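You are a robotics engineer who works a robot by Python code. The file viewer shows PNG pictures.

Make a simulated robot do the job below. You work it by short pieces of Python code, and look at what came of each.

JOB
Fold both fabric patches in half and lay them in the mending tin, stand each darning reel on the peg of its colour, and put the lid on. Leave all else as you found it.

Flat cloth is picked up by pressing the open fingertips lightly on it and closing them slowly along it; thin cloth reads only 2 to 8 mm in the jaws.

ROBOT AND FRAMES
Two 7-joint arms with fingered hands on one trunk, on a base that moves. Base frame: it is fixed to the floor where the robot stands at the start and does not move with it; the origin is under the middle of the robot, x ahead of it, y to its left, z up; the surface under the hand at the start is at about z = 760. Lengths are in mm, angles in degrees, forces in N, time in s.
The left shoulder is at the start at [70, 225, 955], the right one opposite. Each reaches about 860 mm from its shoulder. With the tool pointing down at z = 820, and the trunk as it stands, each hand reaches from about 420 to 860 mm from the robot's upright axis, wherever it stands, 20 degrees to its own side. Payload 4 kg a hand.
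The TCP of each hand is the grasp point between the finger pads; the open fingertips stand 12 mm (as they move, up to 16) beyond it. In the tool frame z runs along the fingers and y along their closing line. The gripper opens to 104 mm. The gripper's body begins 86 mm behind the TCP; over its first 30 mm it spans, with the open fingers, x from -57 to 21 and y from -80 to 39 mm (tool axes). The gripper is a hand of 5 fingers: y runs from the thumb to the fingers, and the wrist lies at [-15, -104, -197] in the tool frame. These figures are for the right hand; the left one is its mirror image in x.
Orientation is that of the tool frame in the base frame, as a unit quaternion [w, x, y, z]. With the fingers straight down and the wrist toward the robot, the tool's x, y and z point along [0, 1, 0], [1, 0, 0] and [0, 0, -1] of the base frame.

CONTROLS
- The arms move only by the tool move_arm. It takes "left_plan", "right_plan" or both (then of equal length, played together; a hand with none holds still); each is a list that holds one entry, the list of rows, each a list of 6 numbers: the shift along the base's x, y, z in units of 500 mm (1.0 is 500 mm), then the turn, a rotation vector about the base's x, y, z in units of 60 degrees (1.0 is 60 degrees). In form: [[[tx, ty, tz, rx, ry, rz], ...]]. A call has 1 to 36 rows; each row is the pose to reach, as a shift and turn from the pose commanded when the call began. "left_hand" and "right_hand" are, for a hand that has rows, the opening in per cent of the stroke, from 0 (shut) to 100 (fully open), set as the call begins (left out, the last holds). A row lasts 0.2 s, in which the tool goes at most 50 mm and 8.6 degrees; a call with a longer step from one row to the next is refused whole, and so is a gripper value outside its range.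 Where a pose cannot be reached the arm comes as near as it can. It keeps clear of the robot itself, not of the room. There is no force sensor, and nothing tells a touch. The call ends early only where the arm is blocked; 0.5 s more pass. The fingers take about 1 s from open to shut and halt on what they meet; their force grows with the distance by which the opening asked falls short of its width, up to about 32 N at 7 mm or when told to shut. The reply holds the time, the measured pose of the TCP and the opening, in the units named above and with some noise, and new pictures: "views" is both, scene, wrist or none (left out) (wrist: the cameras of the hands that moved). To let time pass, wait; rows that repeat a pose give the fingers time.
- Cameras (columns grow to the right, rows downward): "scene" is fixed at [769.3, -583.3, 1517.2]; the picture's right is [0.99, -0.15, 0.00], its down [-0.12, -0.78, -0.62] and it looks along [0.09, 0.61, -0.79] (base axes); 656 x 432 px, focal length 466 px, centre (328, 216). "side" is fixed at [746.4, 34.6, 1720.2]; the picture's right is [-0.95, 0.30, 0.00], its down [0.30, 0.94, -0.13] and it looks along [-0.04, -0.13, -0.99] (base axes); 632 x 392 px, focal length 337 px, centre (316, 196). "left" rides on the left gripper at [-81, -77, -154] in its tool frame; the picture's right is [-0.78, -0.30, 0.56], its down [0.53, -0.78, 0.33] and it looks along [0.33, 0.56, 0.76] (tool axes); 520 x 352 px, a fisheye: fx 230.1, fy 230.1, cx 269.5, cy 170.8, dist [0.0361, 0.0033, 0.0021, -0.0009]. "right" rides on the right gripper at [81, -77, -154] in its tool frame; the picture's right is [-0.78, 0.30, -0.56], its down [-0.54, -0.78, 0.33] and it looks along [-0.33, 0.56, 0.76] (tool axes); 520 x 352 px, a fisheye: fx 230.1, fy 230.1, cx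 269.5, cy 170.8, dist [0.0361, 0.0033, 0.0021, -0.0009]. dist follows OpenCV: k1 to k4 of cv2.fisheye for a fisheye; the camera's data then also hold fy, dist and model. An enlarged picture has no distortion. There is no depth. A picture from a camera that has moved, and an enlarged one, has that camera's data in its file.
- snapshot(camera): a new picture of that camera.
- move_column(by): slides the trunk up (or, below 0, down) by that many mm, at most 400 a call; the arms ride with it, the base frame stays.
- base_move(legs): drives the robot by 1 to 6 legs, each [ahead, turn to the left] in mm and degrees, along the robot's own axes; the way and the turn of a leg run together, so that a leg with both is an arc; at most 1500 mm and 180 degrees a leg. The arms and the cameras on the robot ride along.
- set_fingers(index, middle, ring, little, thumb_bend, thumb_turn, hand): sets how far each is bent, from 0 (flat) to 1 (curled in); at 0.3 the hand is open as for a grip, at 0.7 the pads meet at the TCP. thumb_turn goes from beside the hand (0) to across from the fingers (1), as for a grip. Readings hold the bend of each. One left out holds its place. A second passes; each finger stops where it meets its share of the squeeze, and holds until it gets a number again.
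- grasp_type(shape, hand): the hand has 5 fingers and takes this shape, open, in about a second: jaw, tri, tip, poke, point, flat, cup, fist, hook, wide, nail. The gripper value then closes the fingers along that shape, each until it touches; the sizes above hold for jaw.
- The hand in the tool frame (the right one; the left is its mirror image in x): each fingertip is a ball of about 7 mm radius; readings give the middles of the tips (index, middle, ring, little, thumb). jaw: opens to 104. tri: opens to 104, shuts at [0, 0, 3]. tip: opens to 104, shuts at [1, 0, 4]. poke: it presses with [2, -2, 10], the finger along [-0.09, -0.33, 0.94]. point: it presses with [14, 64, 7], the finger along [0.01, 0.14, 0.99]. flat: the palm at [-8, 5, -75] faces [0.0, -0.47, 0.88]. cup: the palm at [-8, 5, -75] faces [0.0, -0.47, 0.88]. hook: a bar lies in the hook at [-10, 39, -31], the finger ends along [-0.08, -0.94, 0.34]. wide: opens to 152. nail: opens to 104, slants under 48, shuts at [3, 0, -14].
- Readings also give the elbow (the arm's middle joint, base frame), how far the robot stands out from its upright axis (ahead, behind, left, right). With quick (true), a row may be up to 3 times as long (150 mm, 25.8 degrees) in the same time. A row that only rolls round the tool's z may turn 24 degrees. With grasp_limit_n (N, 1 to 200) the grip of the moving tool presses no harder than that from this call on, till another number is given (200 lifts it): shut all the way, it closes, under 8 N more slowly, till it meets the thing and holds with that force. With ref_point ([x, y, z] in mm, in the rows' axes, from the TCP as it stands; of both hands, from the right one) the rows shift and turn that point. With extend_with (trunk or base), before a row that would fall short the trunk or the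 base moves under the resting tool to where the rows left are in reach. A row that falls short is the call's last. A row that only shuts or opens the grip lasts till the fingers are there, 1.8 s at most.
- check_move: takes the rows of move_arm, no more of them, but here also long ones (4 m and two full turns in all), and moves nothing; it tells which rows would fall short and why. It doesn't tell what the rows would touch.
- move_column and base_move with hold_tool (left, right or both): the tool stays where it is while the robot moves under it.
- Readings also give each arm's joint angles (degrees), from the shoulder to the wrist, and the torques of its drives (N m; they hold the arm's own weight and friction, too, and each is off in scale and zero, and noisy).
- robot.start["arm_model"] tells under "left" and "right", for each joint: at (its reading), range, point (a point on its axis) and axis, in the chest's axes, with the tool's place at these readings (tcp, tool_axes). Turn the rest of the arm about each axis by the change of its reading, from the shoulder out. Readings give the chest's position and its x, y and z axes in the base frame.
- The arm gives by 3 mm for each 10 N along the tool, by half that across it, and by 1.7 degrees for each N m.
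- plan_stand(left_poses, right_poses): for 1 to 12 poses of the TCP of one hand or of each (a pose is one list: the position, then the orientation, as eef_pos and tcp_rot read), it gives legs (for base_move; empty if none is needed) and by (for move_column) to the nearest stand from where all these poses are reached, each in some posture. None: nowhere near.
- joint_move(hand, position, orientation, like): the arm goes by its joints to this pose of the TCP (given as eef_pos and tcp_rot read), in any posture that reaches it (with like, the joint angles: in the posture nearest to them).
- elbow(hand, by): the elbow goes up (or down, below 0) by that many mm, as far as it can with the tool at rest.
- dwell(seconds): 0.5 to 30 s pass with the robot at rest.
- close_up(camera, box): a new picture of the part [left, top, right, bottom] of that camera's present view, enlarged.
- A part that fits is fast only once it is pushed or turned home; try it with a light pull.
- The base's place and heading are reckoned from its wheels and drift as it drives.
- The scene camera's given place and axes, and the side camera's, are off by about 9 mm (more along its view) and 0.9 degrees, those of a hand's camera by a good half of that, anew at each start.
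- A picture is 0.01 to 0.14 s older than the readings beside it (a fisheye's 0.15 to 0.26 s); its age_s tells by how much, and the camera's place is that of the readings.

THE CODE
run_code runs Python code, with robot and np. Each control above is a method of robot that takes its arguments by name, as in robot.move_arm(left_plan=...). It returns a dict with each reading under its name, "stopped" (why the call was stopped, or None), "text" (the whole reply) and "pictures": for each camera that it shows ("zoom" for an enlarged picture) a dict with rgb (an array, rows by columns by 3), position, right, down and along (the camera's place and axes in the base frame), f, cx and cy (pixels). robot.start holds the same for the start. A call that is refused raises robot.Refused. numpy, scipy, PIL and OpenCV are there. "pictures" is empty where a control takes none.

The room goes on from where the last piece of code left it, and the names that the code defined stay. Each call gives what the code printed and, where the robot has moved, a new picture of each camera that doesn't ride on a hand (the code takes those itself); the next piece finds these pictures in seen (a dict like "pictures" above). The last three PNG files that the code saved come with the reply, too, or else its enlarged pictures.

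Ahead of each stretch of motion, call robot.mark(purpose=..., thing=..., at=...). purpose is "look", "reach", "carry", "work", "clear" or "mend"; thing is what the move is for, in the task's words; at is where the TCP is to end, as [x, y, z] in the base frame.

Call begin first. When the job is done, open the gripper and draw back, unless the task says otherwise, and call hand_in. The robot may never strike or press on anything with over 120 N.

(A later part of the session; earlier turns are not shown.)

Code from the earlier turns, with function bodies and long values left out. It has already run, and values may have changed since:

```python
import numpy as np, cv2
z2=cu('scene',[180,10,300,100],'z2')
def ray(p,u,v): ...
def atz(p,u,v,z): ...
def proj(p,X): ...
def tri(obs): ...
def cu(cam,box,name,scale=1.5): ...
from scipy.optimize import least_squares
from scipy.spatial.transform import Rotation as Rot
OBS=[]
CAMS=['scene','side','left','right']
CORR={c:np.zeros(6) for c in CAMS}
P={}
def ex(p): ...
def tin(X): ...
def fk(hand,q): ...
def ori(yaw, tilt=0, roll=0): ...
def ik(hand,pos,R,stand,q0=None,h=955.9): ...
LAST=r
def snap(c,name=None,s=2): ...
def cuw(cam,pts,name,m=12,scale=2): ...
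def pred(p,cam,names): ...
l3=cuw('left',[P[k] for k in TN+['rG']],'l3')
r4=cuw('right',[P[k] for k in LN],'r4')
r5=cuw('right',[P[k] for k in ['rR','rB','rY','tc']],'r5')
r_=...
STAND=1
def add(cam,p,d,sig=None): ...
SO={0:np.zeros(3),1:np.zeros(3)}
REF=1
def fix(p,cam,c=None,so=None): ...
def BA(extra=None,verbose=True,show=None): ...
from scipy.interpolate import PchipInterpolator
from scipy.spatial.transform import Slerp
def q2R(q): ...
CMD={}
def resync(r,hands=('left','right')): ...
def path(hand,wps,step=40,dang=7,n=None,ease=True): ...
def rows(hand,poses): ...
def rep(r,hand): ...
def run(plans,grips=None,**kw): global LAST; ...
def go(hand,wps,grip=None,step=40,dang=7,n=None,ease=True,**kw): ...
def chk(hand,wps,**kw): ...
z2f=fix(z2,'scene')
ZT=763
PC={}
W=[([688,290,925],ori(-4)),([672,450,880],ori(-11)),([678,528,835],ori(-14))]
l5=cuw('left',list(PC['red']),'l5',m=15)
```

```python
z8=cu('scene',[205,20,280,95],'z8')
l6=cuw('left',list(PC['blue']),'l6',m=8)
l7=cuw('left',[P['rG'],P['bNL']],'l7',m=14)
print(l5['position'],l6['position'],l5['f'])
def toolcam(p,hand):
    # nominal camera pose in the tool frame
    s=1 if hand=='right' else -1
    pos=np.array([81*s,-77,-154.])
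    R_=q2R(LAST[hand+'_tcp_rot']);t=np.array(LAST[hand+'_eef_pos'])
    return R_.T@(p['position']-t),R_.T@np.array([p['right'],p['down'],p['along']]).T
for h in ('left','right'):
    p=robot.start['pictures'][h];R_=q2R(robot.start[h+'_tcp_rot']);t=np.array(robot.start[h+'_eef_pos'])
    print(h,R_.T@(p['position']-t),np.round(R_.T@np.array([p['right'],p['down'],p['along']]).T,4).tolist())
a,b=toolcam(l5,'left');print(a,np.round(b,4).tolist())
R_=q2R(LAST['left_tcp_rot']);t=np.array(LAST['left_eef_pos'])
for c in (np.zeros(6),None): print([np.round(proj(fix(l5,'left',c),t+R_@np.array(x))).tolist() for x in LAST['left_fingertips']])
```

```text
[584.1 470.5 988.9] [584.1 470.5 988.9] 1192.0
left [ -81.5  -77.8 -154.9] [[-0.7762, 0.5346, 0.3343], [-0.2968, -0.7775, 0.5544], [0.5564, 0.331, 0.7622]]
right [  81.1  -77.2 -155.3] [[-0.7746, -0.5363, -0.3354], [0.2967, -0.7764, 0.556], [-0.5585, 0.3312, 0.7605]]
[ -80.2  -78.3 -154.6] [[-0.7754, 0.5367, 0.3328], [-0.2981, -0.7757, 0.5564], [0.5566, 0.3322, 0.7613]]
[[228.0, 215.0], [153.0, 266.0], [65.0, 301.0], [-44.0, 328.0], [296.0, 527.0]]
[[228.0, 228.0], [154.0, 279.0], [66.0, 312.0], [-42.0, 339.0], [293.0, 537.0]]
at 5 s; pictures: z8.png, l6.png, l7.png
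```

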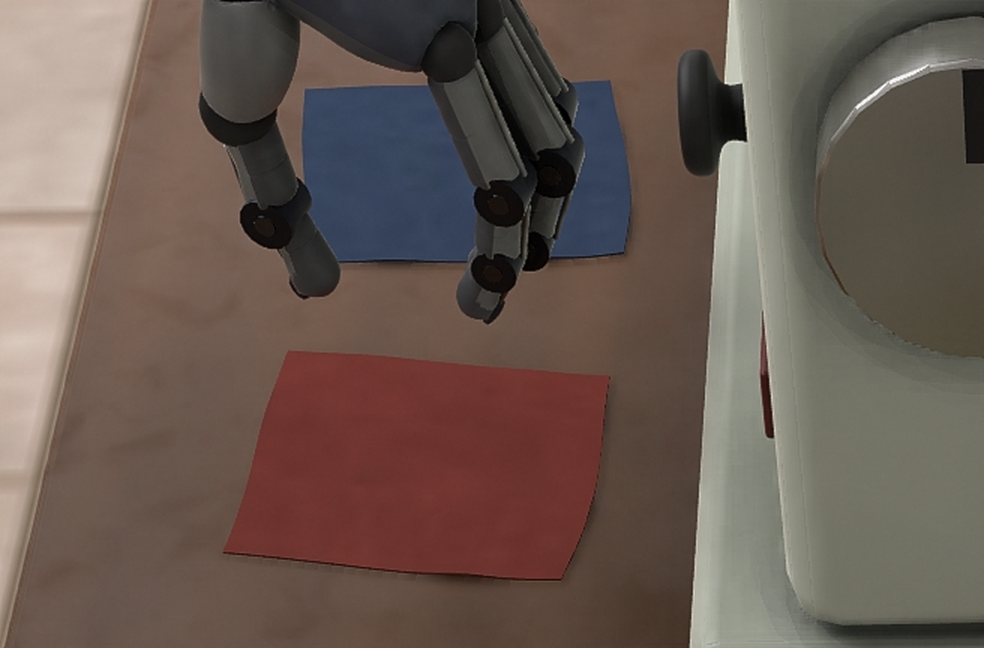

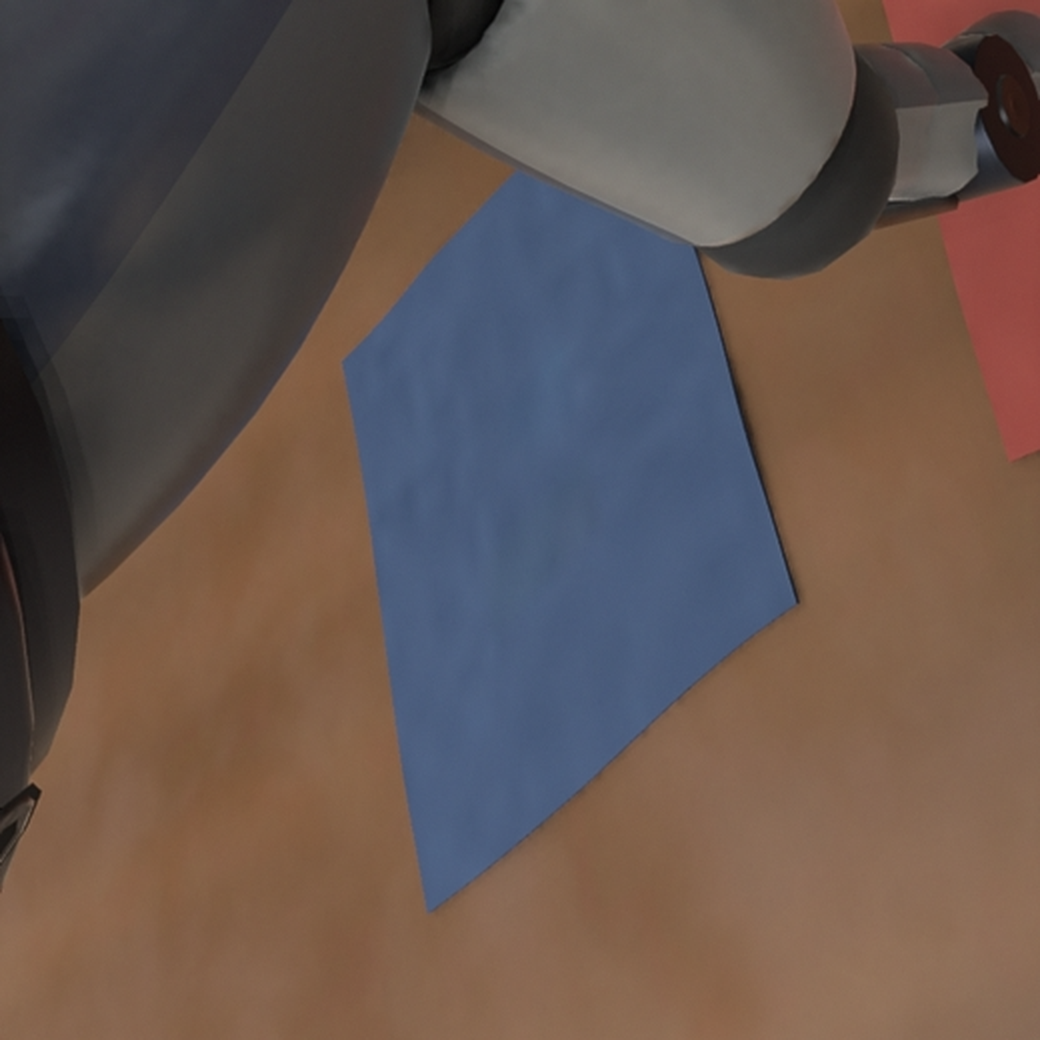

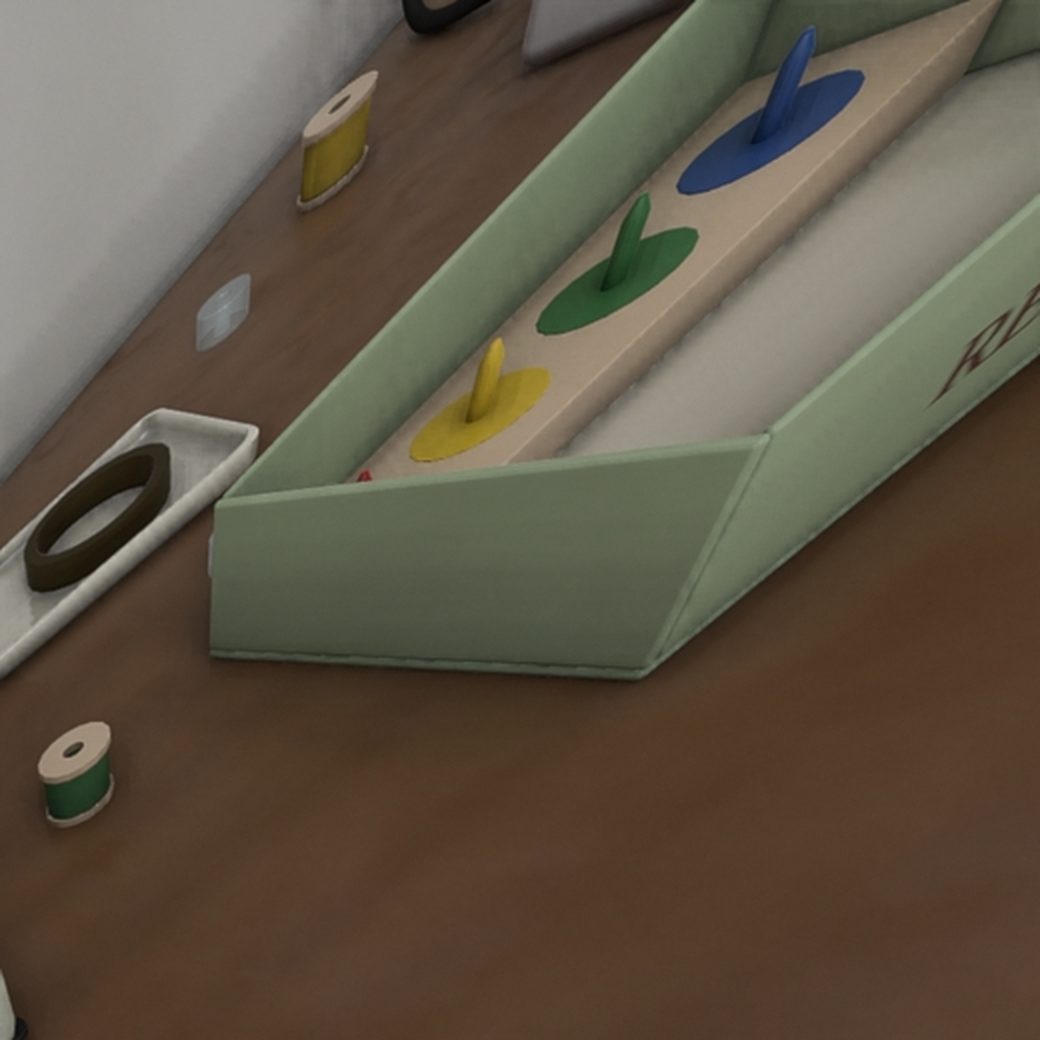

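```python
add('scene',z8,dict(prNL=(287,351),prFL=(610,377),prFR=(562,579),prNR=(223,552),pbNL=(305,89),pbFL=(611,80.5),pbFR=(624,253),pbNR=(304,261),f_th1=(316,272),f_ix1=(480,296)))
add('left',l5,dict(prNL=(298,879),prFL=(157,380),prFR=(531,121),prNR=(806,622),f_th1=(303,529),f_ix1=(229,227)))
add('left',l6,dict(pbNL=(429,913),pbFL=(343,362),pbNR=(798,602)))
add('left',l7,dict(rG=(73.5,750),rY=(341,103),tNL=(768,435),tFL=(217,500),bNL=(643,679),dY=(482,412),dG=(619,279),dB=(773,130)),sig=1.0)
R_=q2R(LAST['left_tcp_rot']);t=np.array(LAST['left_eef_pos'])
KNOWN={'f_th1':t+R_@np.array(LAST['left_fingertips'][4]),'f_ix1':t+R_@np.array(LAST['left_fingertips'][0])}
def ex2(p):
    r=ex(p)
    for k,v in KNOWN.items(): r+=list((p[k]-v)/0.8)
    return r
BA(ex2)
for n in ('pr','pb'):
    c=np.array([P[n+k] for k in ('NL','FL','FR','NR')]);d=c[1]+c[2]-c[0]-c[3];e=c[0]+c[1]-c[2]-c[3]
    print(n,c.mean(0),np.degrees(np.arctan2(d[1],d[0])),np.degrees(np.arctan2(e[1],e[0]))-90,np.linalg.norm(d)/2,np.linalg.norm(e)/2)
```

```text
scene [2.05, 0.65, -32.5, -0.06, 0.29, -1.02]
side [-2.5, 3.06, -4.27, 0.01, 0.09, 0.16]
left [-0.51, -0.45, -2.16, 0.29, -0.19, -0.43]
right [-1.68, 1.22, 5.17, 0.54, -0.83, 0.29]
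{0: [3.39, 0.55, -0.08], 1: [0.0, 0.0, 0.0]}
{'bFR': [819.9, -32.8, 761.2], 'bNL': [689.0, 179.6, 761.0], 'bNR': [671.0, -18.5, 761.0], 'dB': [791.6, 0.3, 778.8], 'dG': [795.8, 46.3, 778.7], 'dR': [804.6, 138.1, 778.8], 'dY': [800.3, 92.0, 778.8], 'f_ix1': [703.2, 518.1, 830.3], 'f_th1': [653.4, 536.0, 831.2], 'knob': [612.3, -193.2, 788.6], 'lFL': [698.6, -103.7, 768.4], 'lFR': [674.5, -301.2, 768.3], 'lNL': [550.8, -85.6, 768.3], 'lNR': [526.9, -282.8, 768.4], 'pbFL': [746.6, 757.7, 760.8], 'pbNL': [638.1, 765.1, 760.5], 'pbNR': [637.8, 656.4, 760.2], 'prFL': [738.2, 577.0, 760.2], 'prFR': [718.2, 469.8, 760.0], 'prNL': [632.5, 604.0, 760.3], 'prNR': [612.8, 497.1, 759.6], 'rB': [909.3, -358.5, 784.6], 'rG': [836.1, 241.2, 784.6], 'rR': [1005.8, -326.9, 784.6], 'rY': [1024.2, -126.5, 784.9], 'tFL': [837.9, 165.4, 812.3], 'tFR': [819.3, -32.2, 812.5], 'tNL': [689.2, 179.0, 812.2], 'tNR': [670.6, -18.3, 812.4], 'tc': [1068.8, -421.6, 759.1]}
rms 0.3344079273609042 []
pr [675.4 537.  760. ] -14.43108187577802 -10.509546853429569 108.94026308542901 108.85971556636302
Traceback (most recent call last):
  File "code17", line 14, in <module>
    c=np.array([P[n+k] for k in ('NL','FL','FR','NR')]);d=c[1]+c[2]-c[0]-c[3];e=c[0]+c[1]-c[2]-c[3]
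                ~^^^^^
KeyError: 'pbFR'
at 5 s; pictures: none, as the robot has not moved
```

```python
robot.mark(purpose='reach',thing='red fabric patch',at=[675,535,769])
r=go('left',[([675,534,790],ori(-12.5)),([674.6,534,769.5],ori(-12.5))],step=14)
l8=cuw('left',[P['pr'+k] for k in ('NL','FL','FR','NR')],'l8',m=12)
z9=cu('scene',[200,40,275,100],'z9')
```

```text
left t 6.7 stop None pos [675.4 533.8 771.5] err [ 0.8 -0.2  2. ] rot err [ 0.2 -0.  -0.1] gap 39.0
  tips [[-6.4, 26.6, 4.3], [10.2, 25.9, 3.6], [26.9, 27.3, -0.8], [43.2, 28.2, -11.5], [0.2, -26.6, 2.9]] bend [0.56, 0.56, 0.55, 0.55, 0.55, 1.0] 
  q [43.6, 87.5, -39.7, 89.0, 96.5, -57.8, -14.2] tq [5.28, 10.14, 7.14, 1.19, -0.01, 0.28, -0.02] elbow [263.4, 553.1, 947.3]
at 7 s; pictures: scene, side, l8.png, z9.png
```

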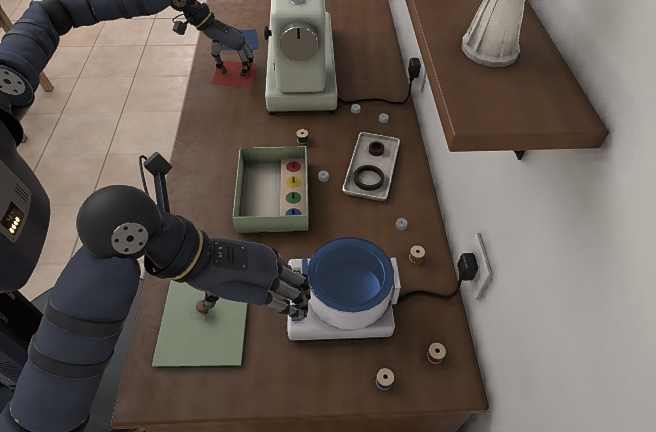

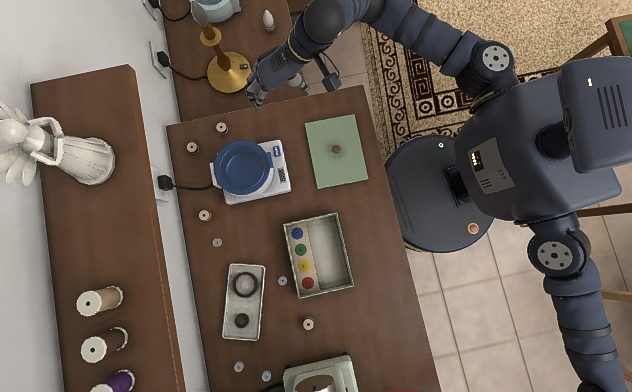

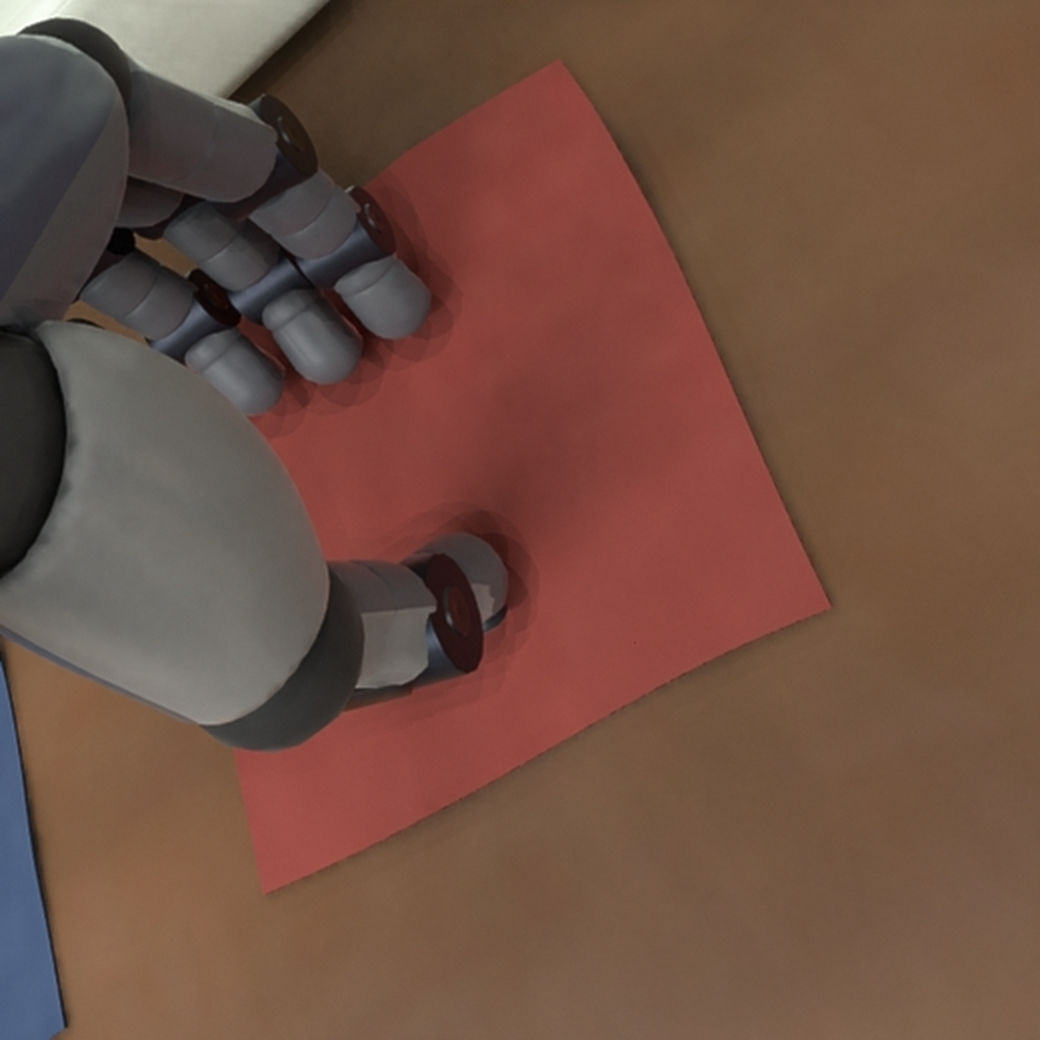

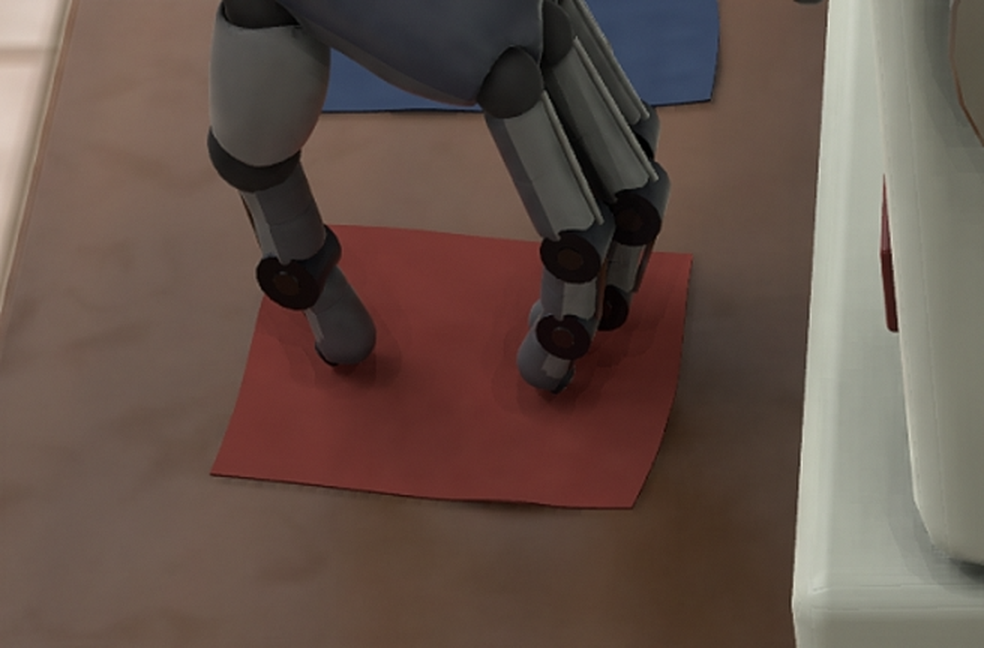

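```python
robot.mark(purpose='work',thing='red fabric patch (pinch up the fold along its middle)',at=[675,534,768])
r=go('left',[([674.6,534,767.8],ori(-12.5,-1.5))],n=1,ease=False)
```

```text
left t 7.4 stop None pos [673.9 534.2 774.1] err [-0.7  0.2  6.3] rot err [-0.2  0.3 -0. ] gap 35.0
  tips [[-5.9, 24.8, 5.0], [10.2, 25.9, 3.6], [26.9, 27.3, -0.8], [43.2, 28.2, -11.5], [-0.1, -26.4, 2.4]] bend [0.55, 0.56, 0.55, 0.55, 0.57, 1.0] 
  q [42.7, 88.7, -40.1, 89.5, 98.3, -55.4, -14.8] tq [3.19, 8.38, 4.99, 1.09, -0.31, 0.16, -0.1] elbow [260.1, 554.3, 953.0]
at 7 s; pictures: scene, side
```

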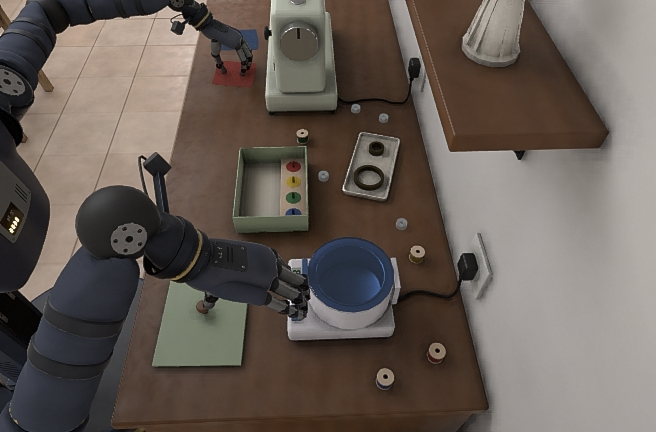

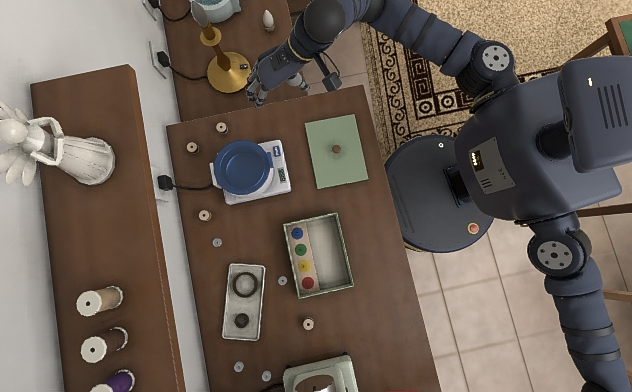

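```python
r=run({'left':[CMD['left']]},{'left':0},grasp_limit_n=7)
l9=cuw('left',[P['pr'+k] for k in ('NL','FL','FR','NR')],'l9',m=12)
z10=cu('scene',[200,40,275,100],'z10')
```

```text
left t 9.3 stop None pos [673.7 534.5 774.5] err [-0.9  0.5  6.7] rot err [ 0.  0. -0.] gap 0.0
  tips [[-5.9, 1.2, 3.9], [11.8, 0.5, 4.0], [26.6, -0.3, 0.6], [42.7, 2.3, -13.0], [1.3, -10.1, 3.8]] bend [0.71, 0.71, 0.72, 0.72, 0.7, 1.0] 
  q [42.6, 88.9, -40.1, 89.6, 98.3, -55.0, -14.8] tq [3.21, 8.63, 5.37, 1.06, -0.26, 0.29, -0.1] elbow [261.9, 557.0, 954.3]
at 10 s; pictures: scene, side, l9.png, z10.png
```

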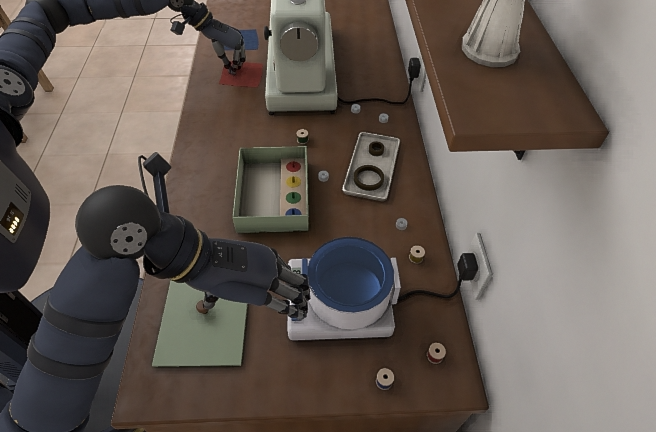

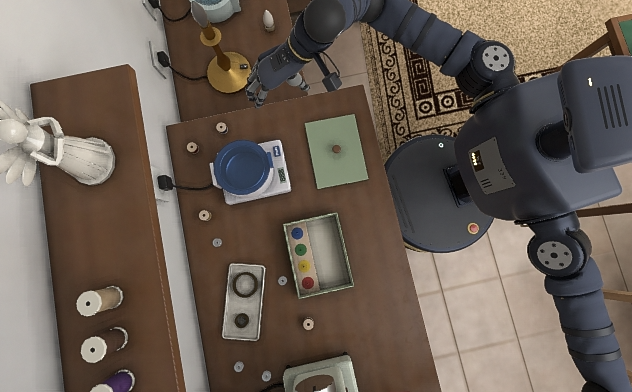

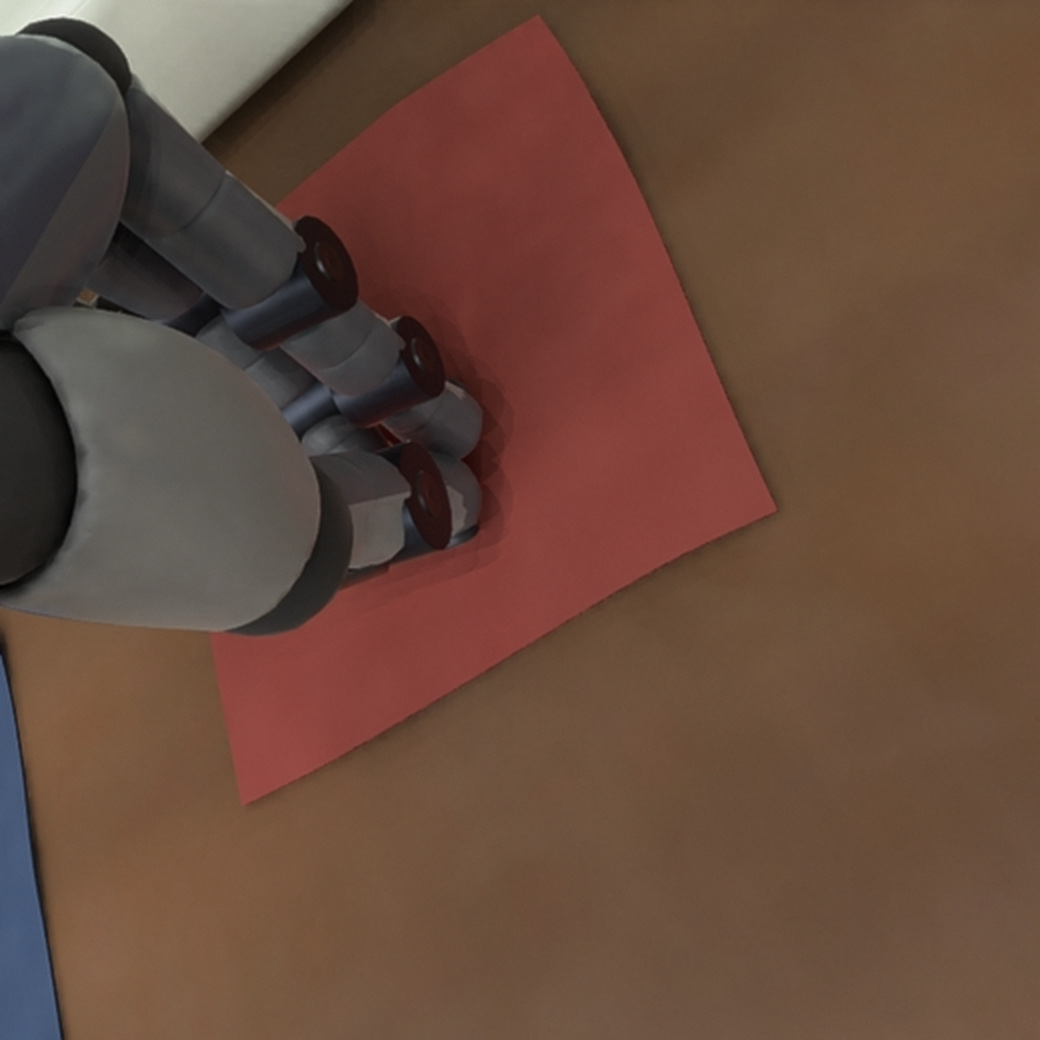

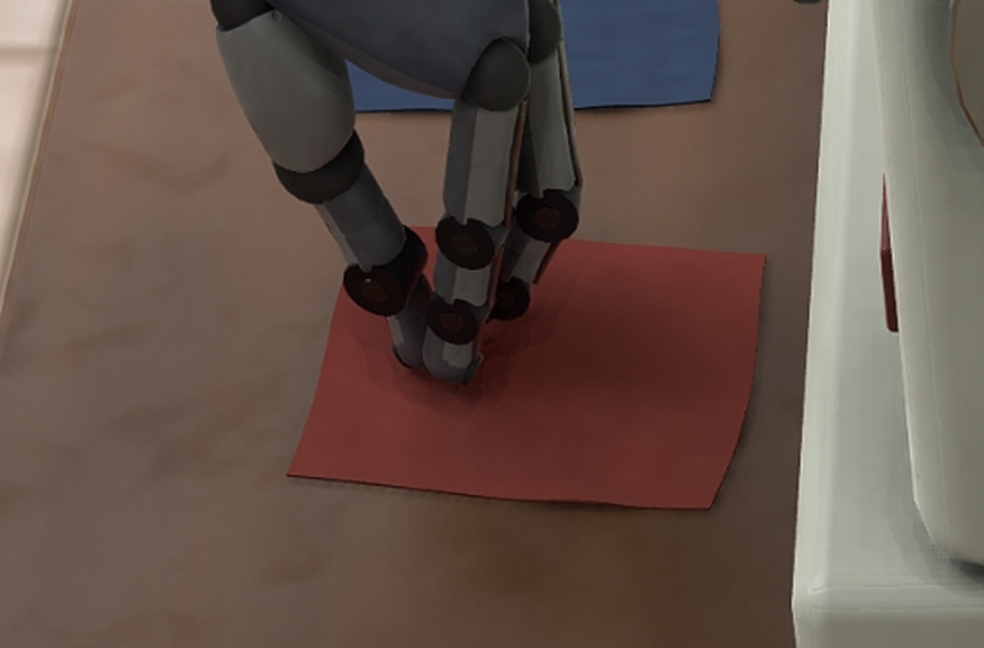

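```python
for p in (l5,l8,l9): print(p['position'],p['f'],p['cx'],p['cy'])
for q in ([52.6, 83.7, -35.1, 86.9, 93.3, -71.3, -13.4],[43.6, 87.5, -39.7, 89.0, 96.5, -57.8, -14.2],[42.7, 88.7, -40.1, 89.5, 98.3, -55.4, -14.8],LAST['left_joint angles']):
    print(fk('left',q)[0]+np.array(LAST['chest position']))
print(LAST['text'])
print('l8',[tri([(fix(l8,'left'),*a),(fix(z9,'scene'),*b)]) for a,b in [((562,60),(633,508)),((831,605),(210,474))]])
print('l9',[tri([(fix(l9,'left'),*a),(fix(z10,'scene'),*b)]) for a,b in [((539,15),(710,508)),((777,511),(287,475))]])
l10=cu('left',[240,180,310,250],'l10',2)
z11=cu('scene',[222,58,250,80],'z11')
```

```text
[584.1 470.5 988.9] 1192.0 228.2 150.6
[582.3 472.  926.4] 1091.2 392.2 232.4
[576.4 473.3 925.5] 1109.4 397.4 235.8
[677.7 529.7 835.6]
[673.5 534.  771.9]
[673.  534.1 772. ]
[673.3 535.  772.8]
clock: 9.3
left_eef_pos: [673.7, 534.5, 774.5]
left_tcp_rot: [0.01, 0.78, 0.626, 0.008]
left_finger_gap: 0.0
left_shape: jaw
left_bend: [0.71, 0.71, 0.72, 0.72, 0.7, 1.0]
left_fingertips: [[-5.9, 1.2, 3.9], [11.8, 0.5, 4.0], [26.6, -0.3, 0.6], [42.7, 2.3, -13.0], [1.3, -10.1, 3.8]]
left_joint angles: [42.6, 88.9, -40.1, 89.6, 98.3, -55.0, -14.8]
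left_joint torques: [3.21, 8.63, 5.37, 1.06, -0.26, 0.29, -0.1]
left_elbow: [261.9, 557.0, 954.3]
right_eef_pos: [720.0, -299.3, 993.2]
right_tcp_rot: [0.0, 0.707, 0.707, 0.001]
right_finger_gap: 104.0
right_shape: jaw
right_bend: [0.3, 0.3, 0.3, 0.3, 0.3, 0.97]
right_fingertips: [[5.5, 58.0, 3.9], [-11.6, 59.4, 4.3], [-27.9, 58.7, -0.4], [-42.9, 56.3, -19.0], [-0.4, -59.1, 2.4]]
right_joint angles: [92.1, 51.0, -48.4, 96.6, -110.1, 104.6, -144.9]
right_joint torques: [9.72, -0.83, 3.69, -0.86, -0.21, -0.76, -0.1]
right_elbow: [454.8, -470.5, 981.2]
left joints allow a turn about the tool's z of: [90.0, -200.0]
trunk travel left (down, up): [-450.0, 490.0]
robot x, y, heading: [165.8, -0.8, -0.1]
stands out: [631.0, 270.0, 621.0, 553.0]
chest position: [166.5, 0.3, 957.1]
chest axes: [[1.0, -0.0007, 0.0013], [0.0007, 1.0, 0.001], [-0.0013, -0.001, 1.0]]
l8 [(array([718.6, 468.9, 761.2]), [0.6, 0.6]), (array([614. , 495.8, 761. ]), [1.1, 1.1])]
l9 [(array([736.9, 467.6, 759.3]), [0.7, 0.7]), (array([631.1, 494.8, 758.8]), [0.9, 0.9])]
at 10 s; pictures: l10.png, z11.png
```

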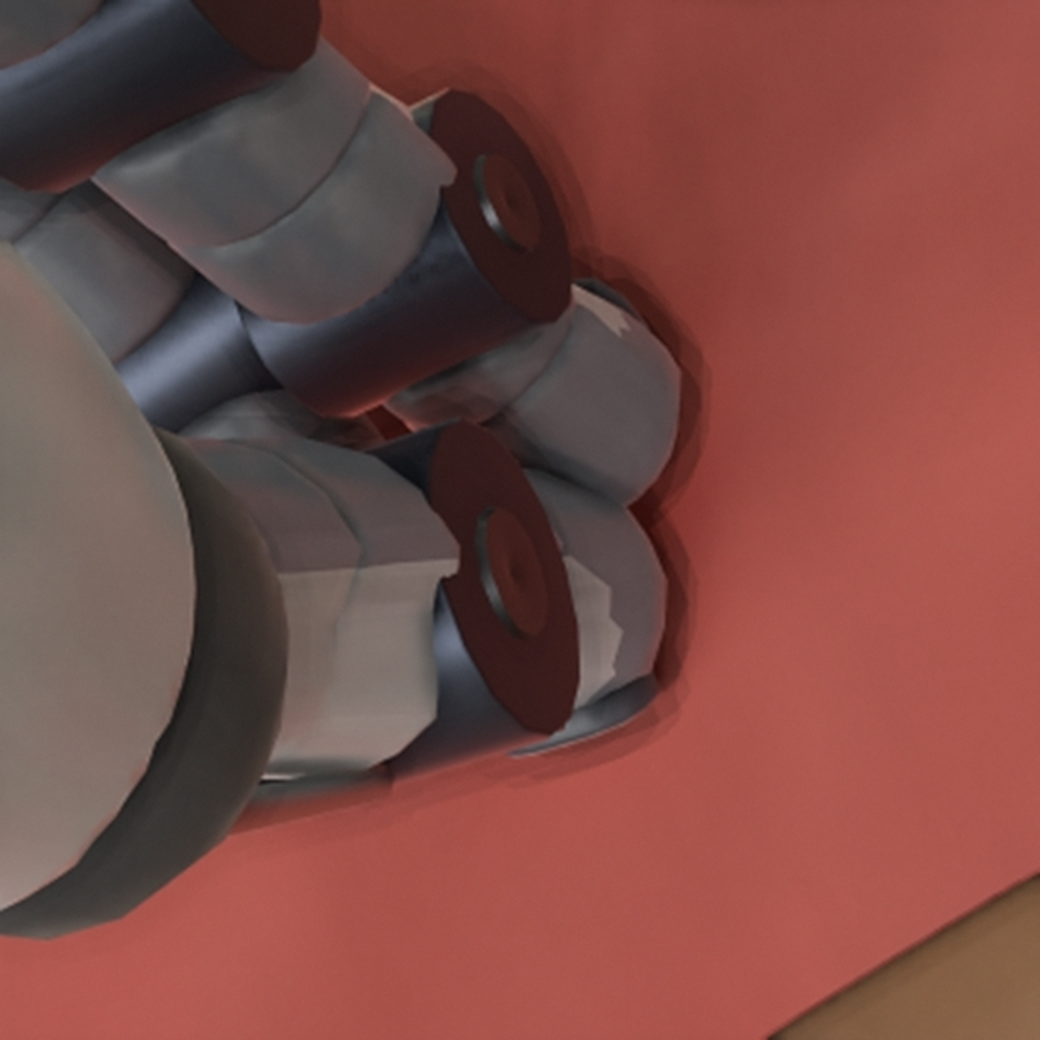

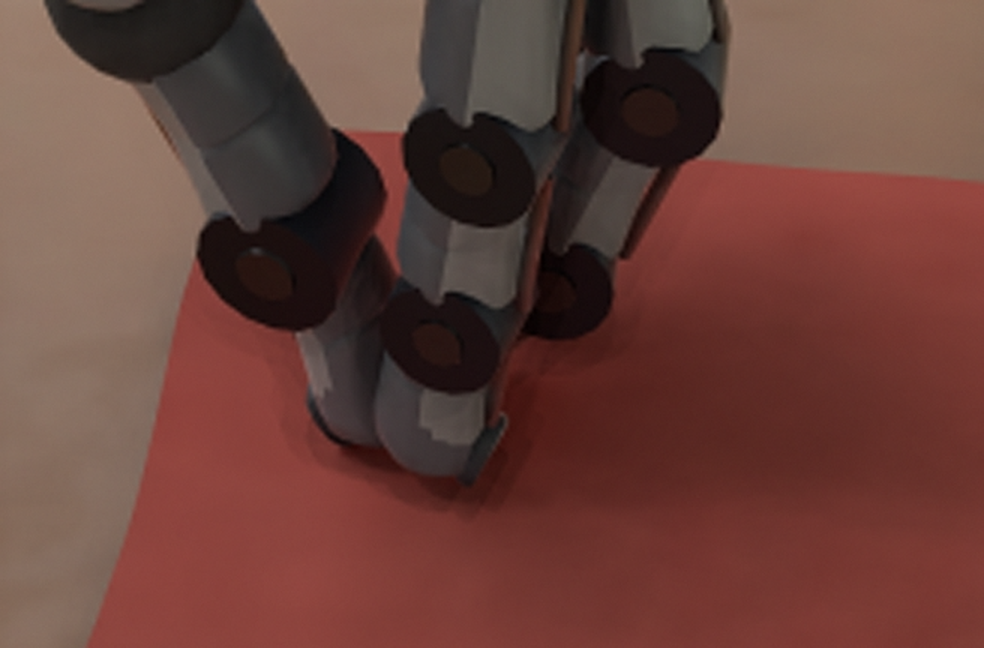

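```python
robot.mark(purpose='mend',thing='red fabric patch (pinch again with the hand level)',at=[675,534,769])
c=CMD['left']
r=run({'left':[c,c,c,(np.array([674.6,534,768.5]),ori(-12.5,0.3))]},{'left':38})
PR=[P['pr'+k] for k in ('NL','FL','FR','NR')]
l11=cuw('left',PR,'l11',m=12)
z12=cu('scene',[200,40,275,100],'z12')
print(l11['position'],toolcam(l11,'left')[0])
def camtcp(p,hand):
    Rc=np.array([p['right'],p['down'],p['along']]).T
    Rt=np.array([[-0.7758,0.5356,0.3336],[-0.2975,-0.7766,0.5554],[0.5565,0.3316,0.7618]])
    pos=np.array([-81,-77.5,-154.5])
    if hand=='right':
        Rt=np.array([[-0.7758,-0.5356,-0.3336],[0.2975,-0.7766,0.5554],[-0.5565,0.3316,0.7618]]);pos=pos*[-1,1,1]
    R=Rot.from_matrix(Rc@Rt.T).as_matrix()
    return p['position']-R@pos,R
for p in (l5,l8,l9,l11):
    t,R=camtcp(p,'left');print(t,np.round(np.degrees(Rot.from_matrix(ori(-12.5).T@R).as_rotvec()),2).tolist())
```

```text
left t 12.2 stop None pos [675.9 535.5 772.5] err [1.3 1.5 4. ] rot err [-0.1 -0.3 -0. ] gap 39.0
  tips [[-6.2, 26.1, 3.8], [10.5, 26.3, 4.3], [27.4, 27.1, 1.0], [43.0, 29.2, -12.5], [-0.3, -30.0, 3.5]] bend [0.55, 0.56, 0.55, 0.55, 0.54, 1.0] 
  q [43.6, 87.3, -39.5, 88.7, 96.5, -58.1, -14.2] tq [3.91, 10.54, 6.08, 0.6, -0.26, -0.09, -0.17] elbow [269.3, 554.1, 946.9]
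[581.6 472.6 927.2] [ -81.8  -78.4 -154.7]
[678.7 530.7 834.4] [0.05, 0.07, 1.38]
[675.8 534.6 772.2] [-0.04, 0.17, 0.05]
[673.5 534.9 773.1] [-1.52, 0.02, -0.05]
[674.9 535.3 772.9] [-0.03, 0.13, -0.03]
at 12 s; pictures: scene, side, l11.png, z12.png
```

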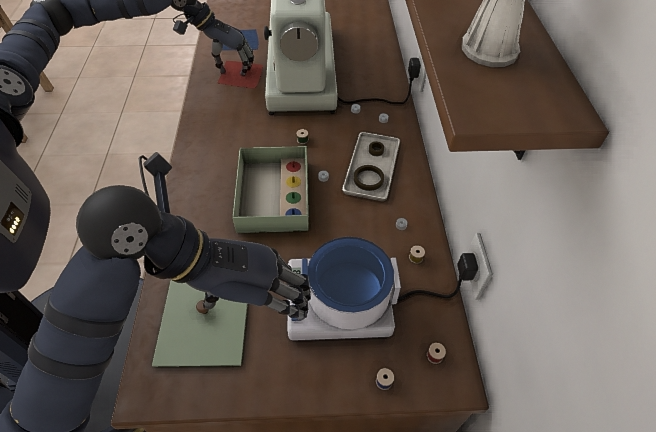

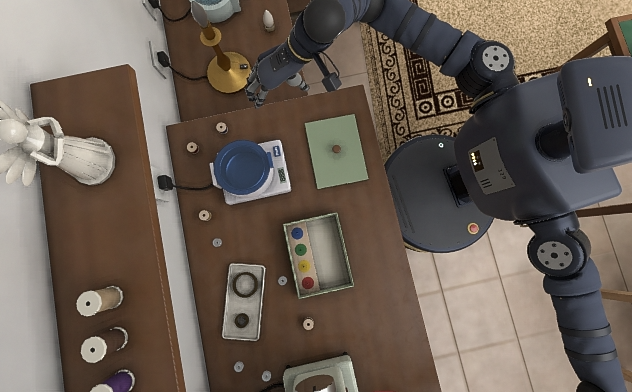

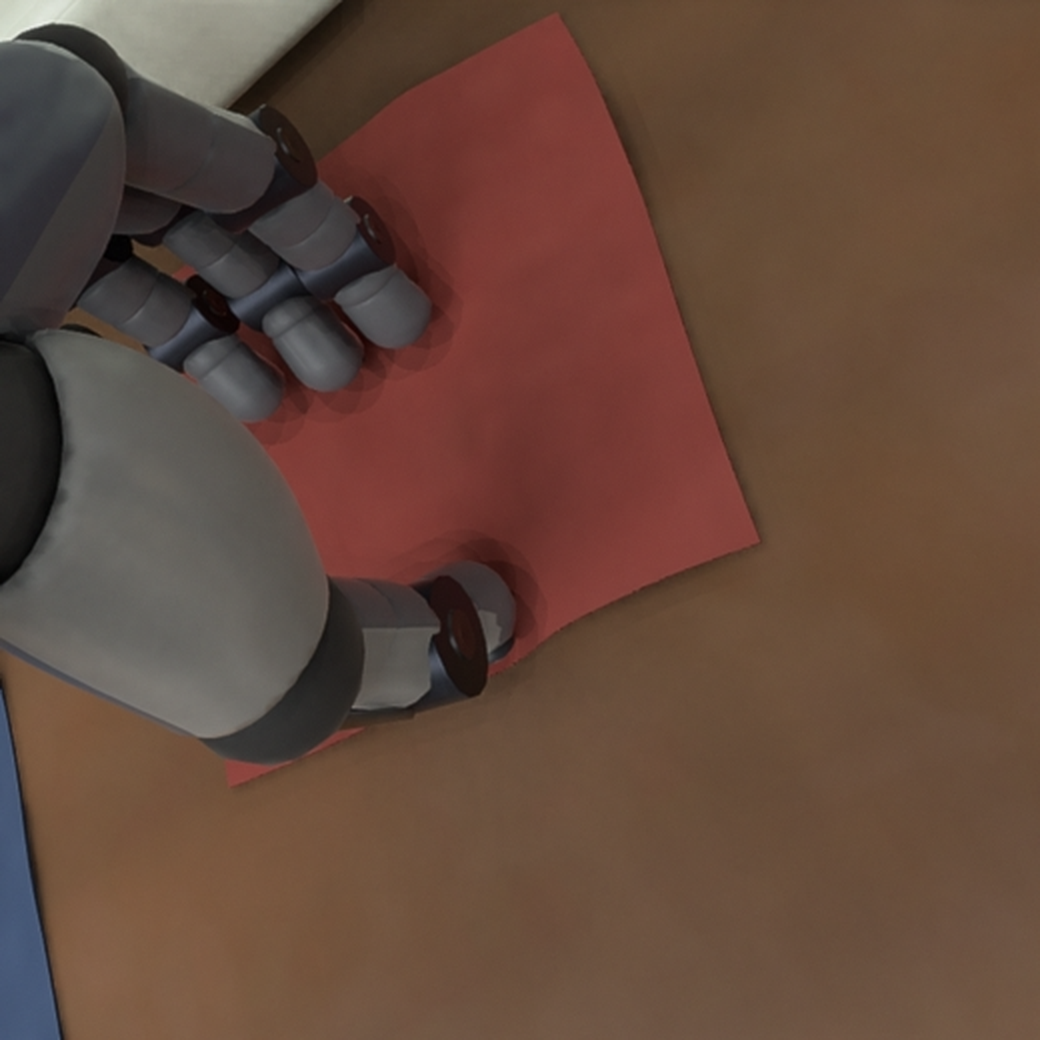

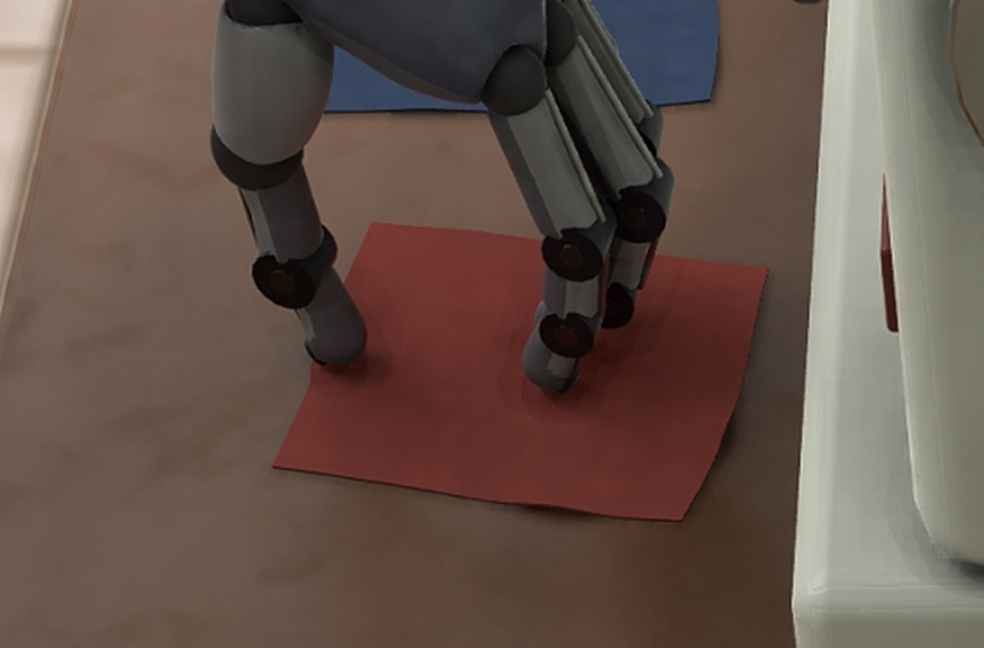

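```python
def patch(p,pts,z=760.5):
    c=np.array([atz(p,u,v,z) for u,v in pts]);d=c[1]+c[2]-c[0]-c[3];e=c[0]+c[1]-c[2]-c[3]
    print(c,'\ncentre',c.mean(0),np.degrees(np.arctan2(d[1],d[0])),np.degrees(np.arctan2(e[1],e[0]))-90,np.linalg.norm(d)/2,np.linalg.norm(e)/2)
    return c
PR=patch(fix(z12,'scene'),[(370,222),(768,268),(683,520),(272,466)])
cx,cy=PR.mean(0)[:2]
robot.mark(purpose='mend',thing='red fabric patch (centre the pinch again)',at=[cx,cy-2,769])
r=go('left',[([676,534,782],ori(-13)),([cx,cy-2,782],ori(-16)),([cx,cy-2,769],ori(-16,0.3))],grip=40,step=12)
l12=cuw('left',list(PR),'l12',m=12)
z13=cu('scene',[200,40,275,100],'z13')
t,R=camtcp(l12,'left');print(t,np.round(np.degrees(Rot.from_matrix(ori(-16).T@R).as_rotvec()),2).tolist())
```

```text
[[653.5 601.4 760.5]
 [757.3 568.2 760.5]
 [730.4 462.8 760.5]
 [628.4 497.3 760.5]] 
centre [692.4 532.4 760.5] -18.214886979611876 -13.942447384571679 108.30785074552514 107.90988905899374
left t 13.9 stop None pos [692.8 531.  772.7] err [0.4 0.6 3.7] rot err [-0.1 -0.3  0.2] gap 40.7
  tips [[-6.2, 28.4, 4.2], [11.3, 27.4, 4.6], [26.8, 28.1, 1.1], [41.9, 30.4, -12.1], [0.1, -28.1, 3.1]] bend [0.54, 0.54, 0.54, 0.54, 0.55, 1.0] 
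  q [46.1, 81.9, -37.7, 84.4, 94.5, -62.7, -18.4] tq [4.99, 9.19, 6.09, 1.57, -0.13, 0.02, -0.1] elbow [290.4, 550.3, 924.9]
[692.5 531.2 772.7] [0.12, 0.06, -0.06]
at 14 s; pictures: scene, side, l12.png, z13.png
```

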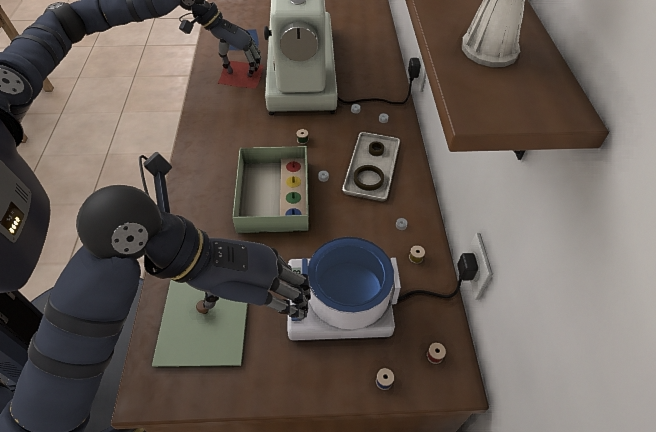

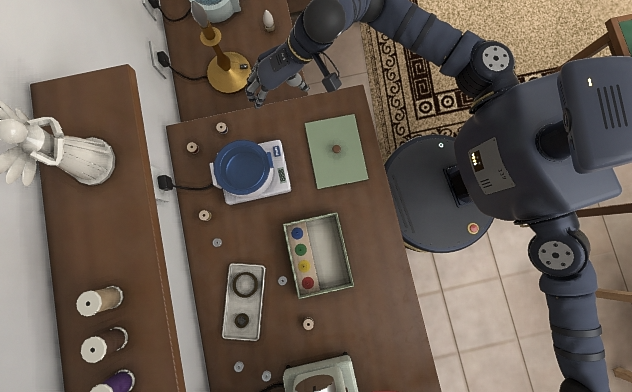

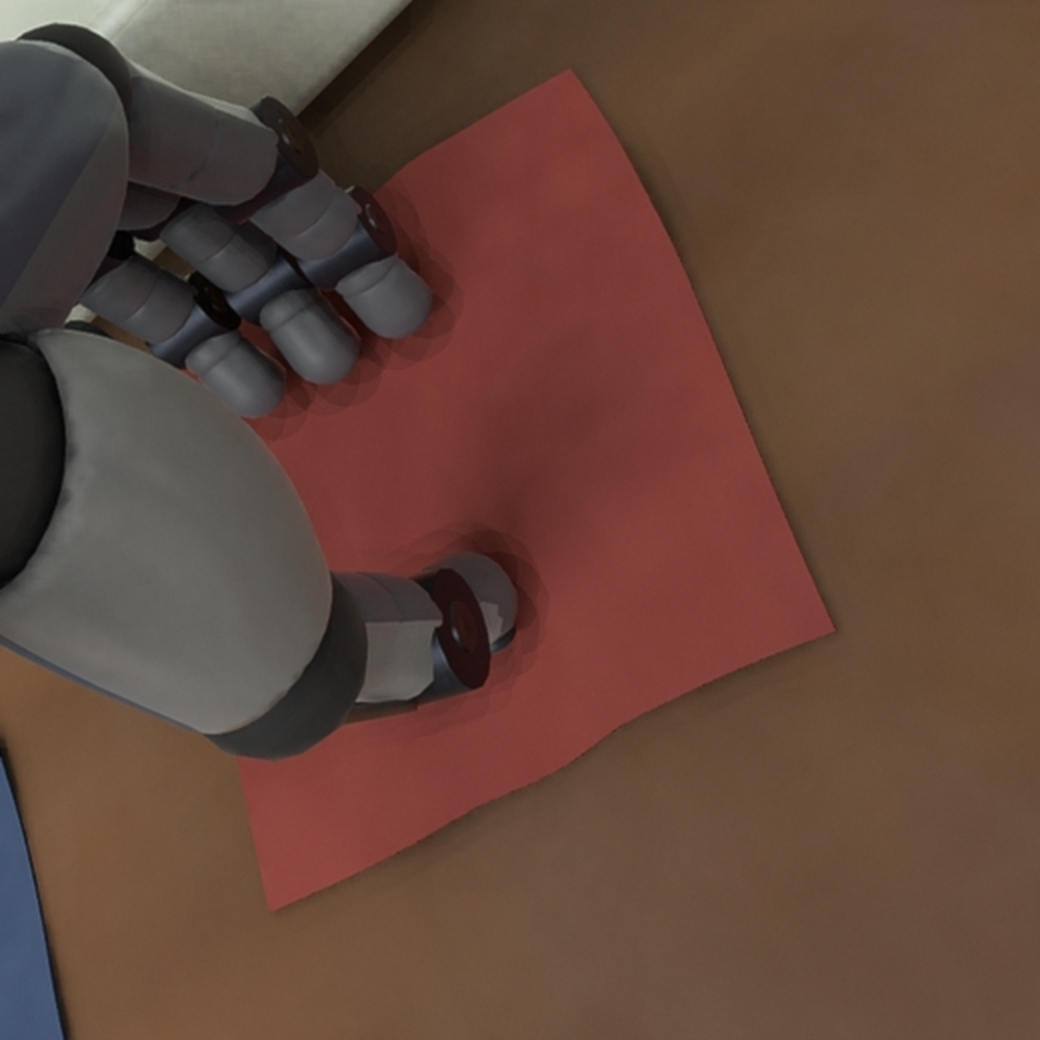

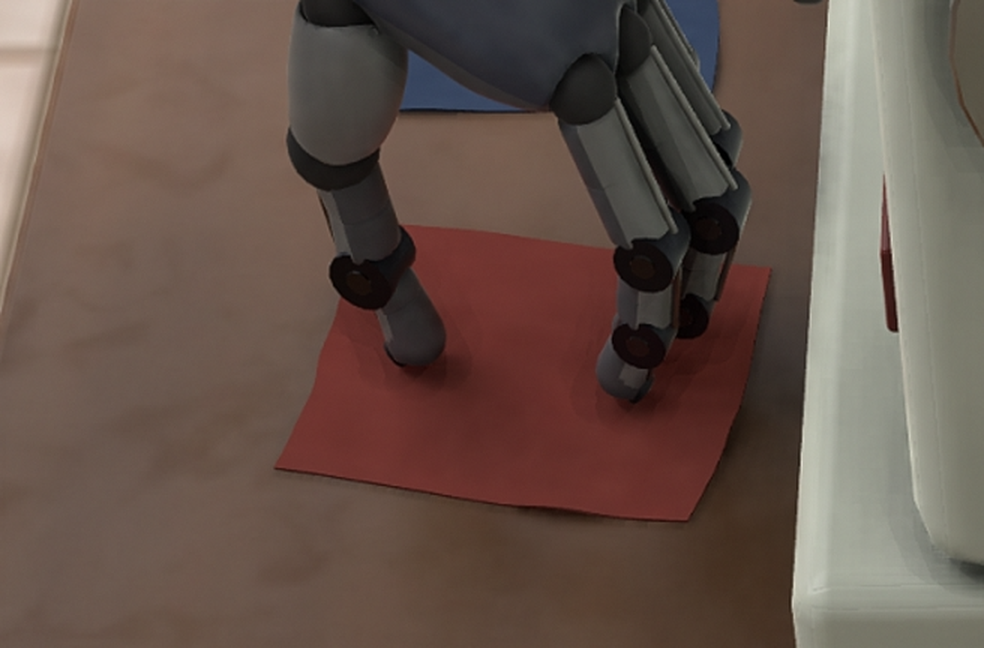

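```python
robot.mark(purpose='work',thing='red fabric patch (pinch up the fold along its middle)',at=[cx,cy-2,769])
r=run({'left':[CMD['left']]},{'left':26})
l13=cuw('left',list(PR),'l13',m=12)
z14=cu('scene',[200,40,275,100],'z14')
t,R=camtcp(l13,'left');print(t,np.round(np.degrees(Rot.from_matrix(ori(-16).T@R).as_rotvec()),2).tolist())
```

```text
left t 14.6 stop None pos [692.3 531.  772.6] err [-0.1  0.6  3.6] rot err [ 0.  -0.2  0.2] gap 32.0
  tips [[-6.1, 22.1, 3.7], [10.5, 22.1, 4.8], [26.3, 19.2, 1.4], [42.9, 22.1, -11.8], [0.6, -22.9, 2.8]] bend [0.59, 0.58, 0.6, 0.61, 0.58, 1.0] 
  q [46.1, 81.8, -37.7, 84.4, 94.4, -62.9, -18.4] tq [4.97, 9.02, 6.42, 1.19, -0.12, 0.09, -0.14] elbow [290.4, 550.3, 924.9]
[693.9 530.3 771.2] [-0.09, -0.06, -0.13]
at 15 s; pictures: scene, side, l13.png, z14.png
```

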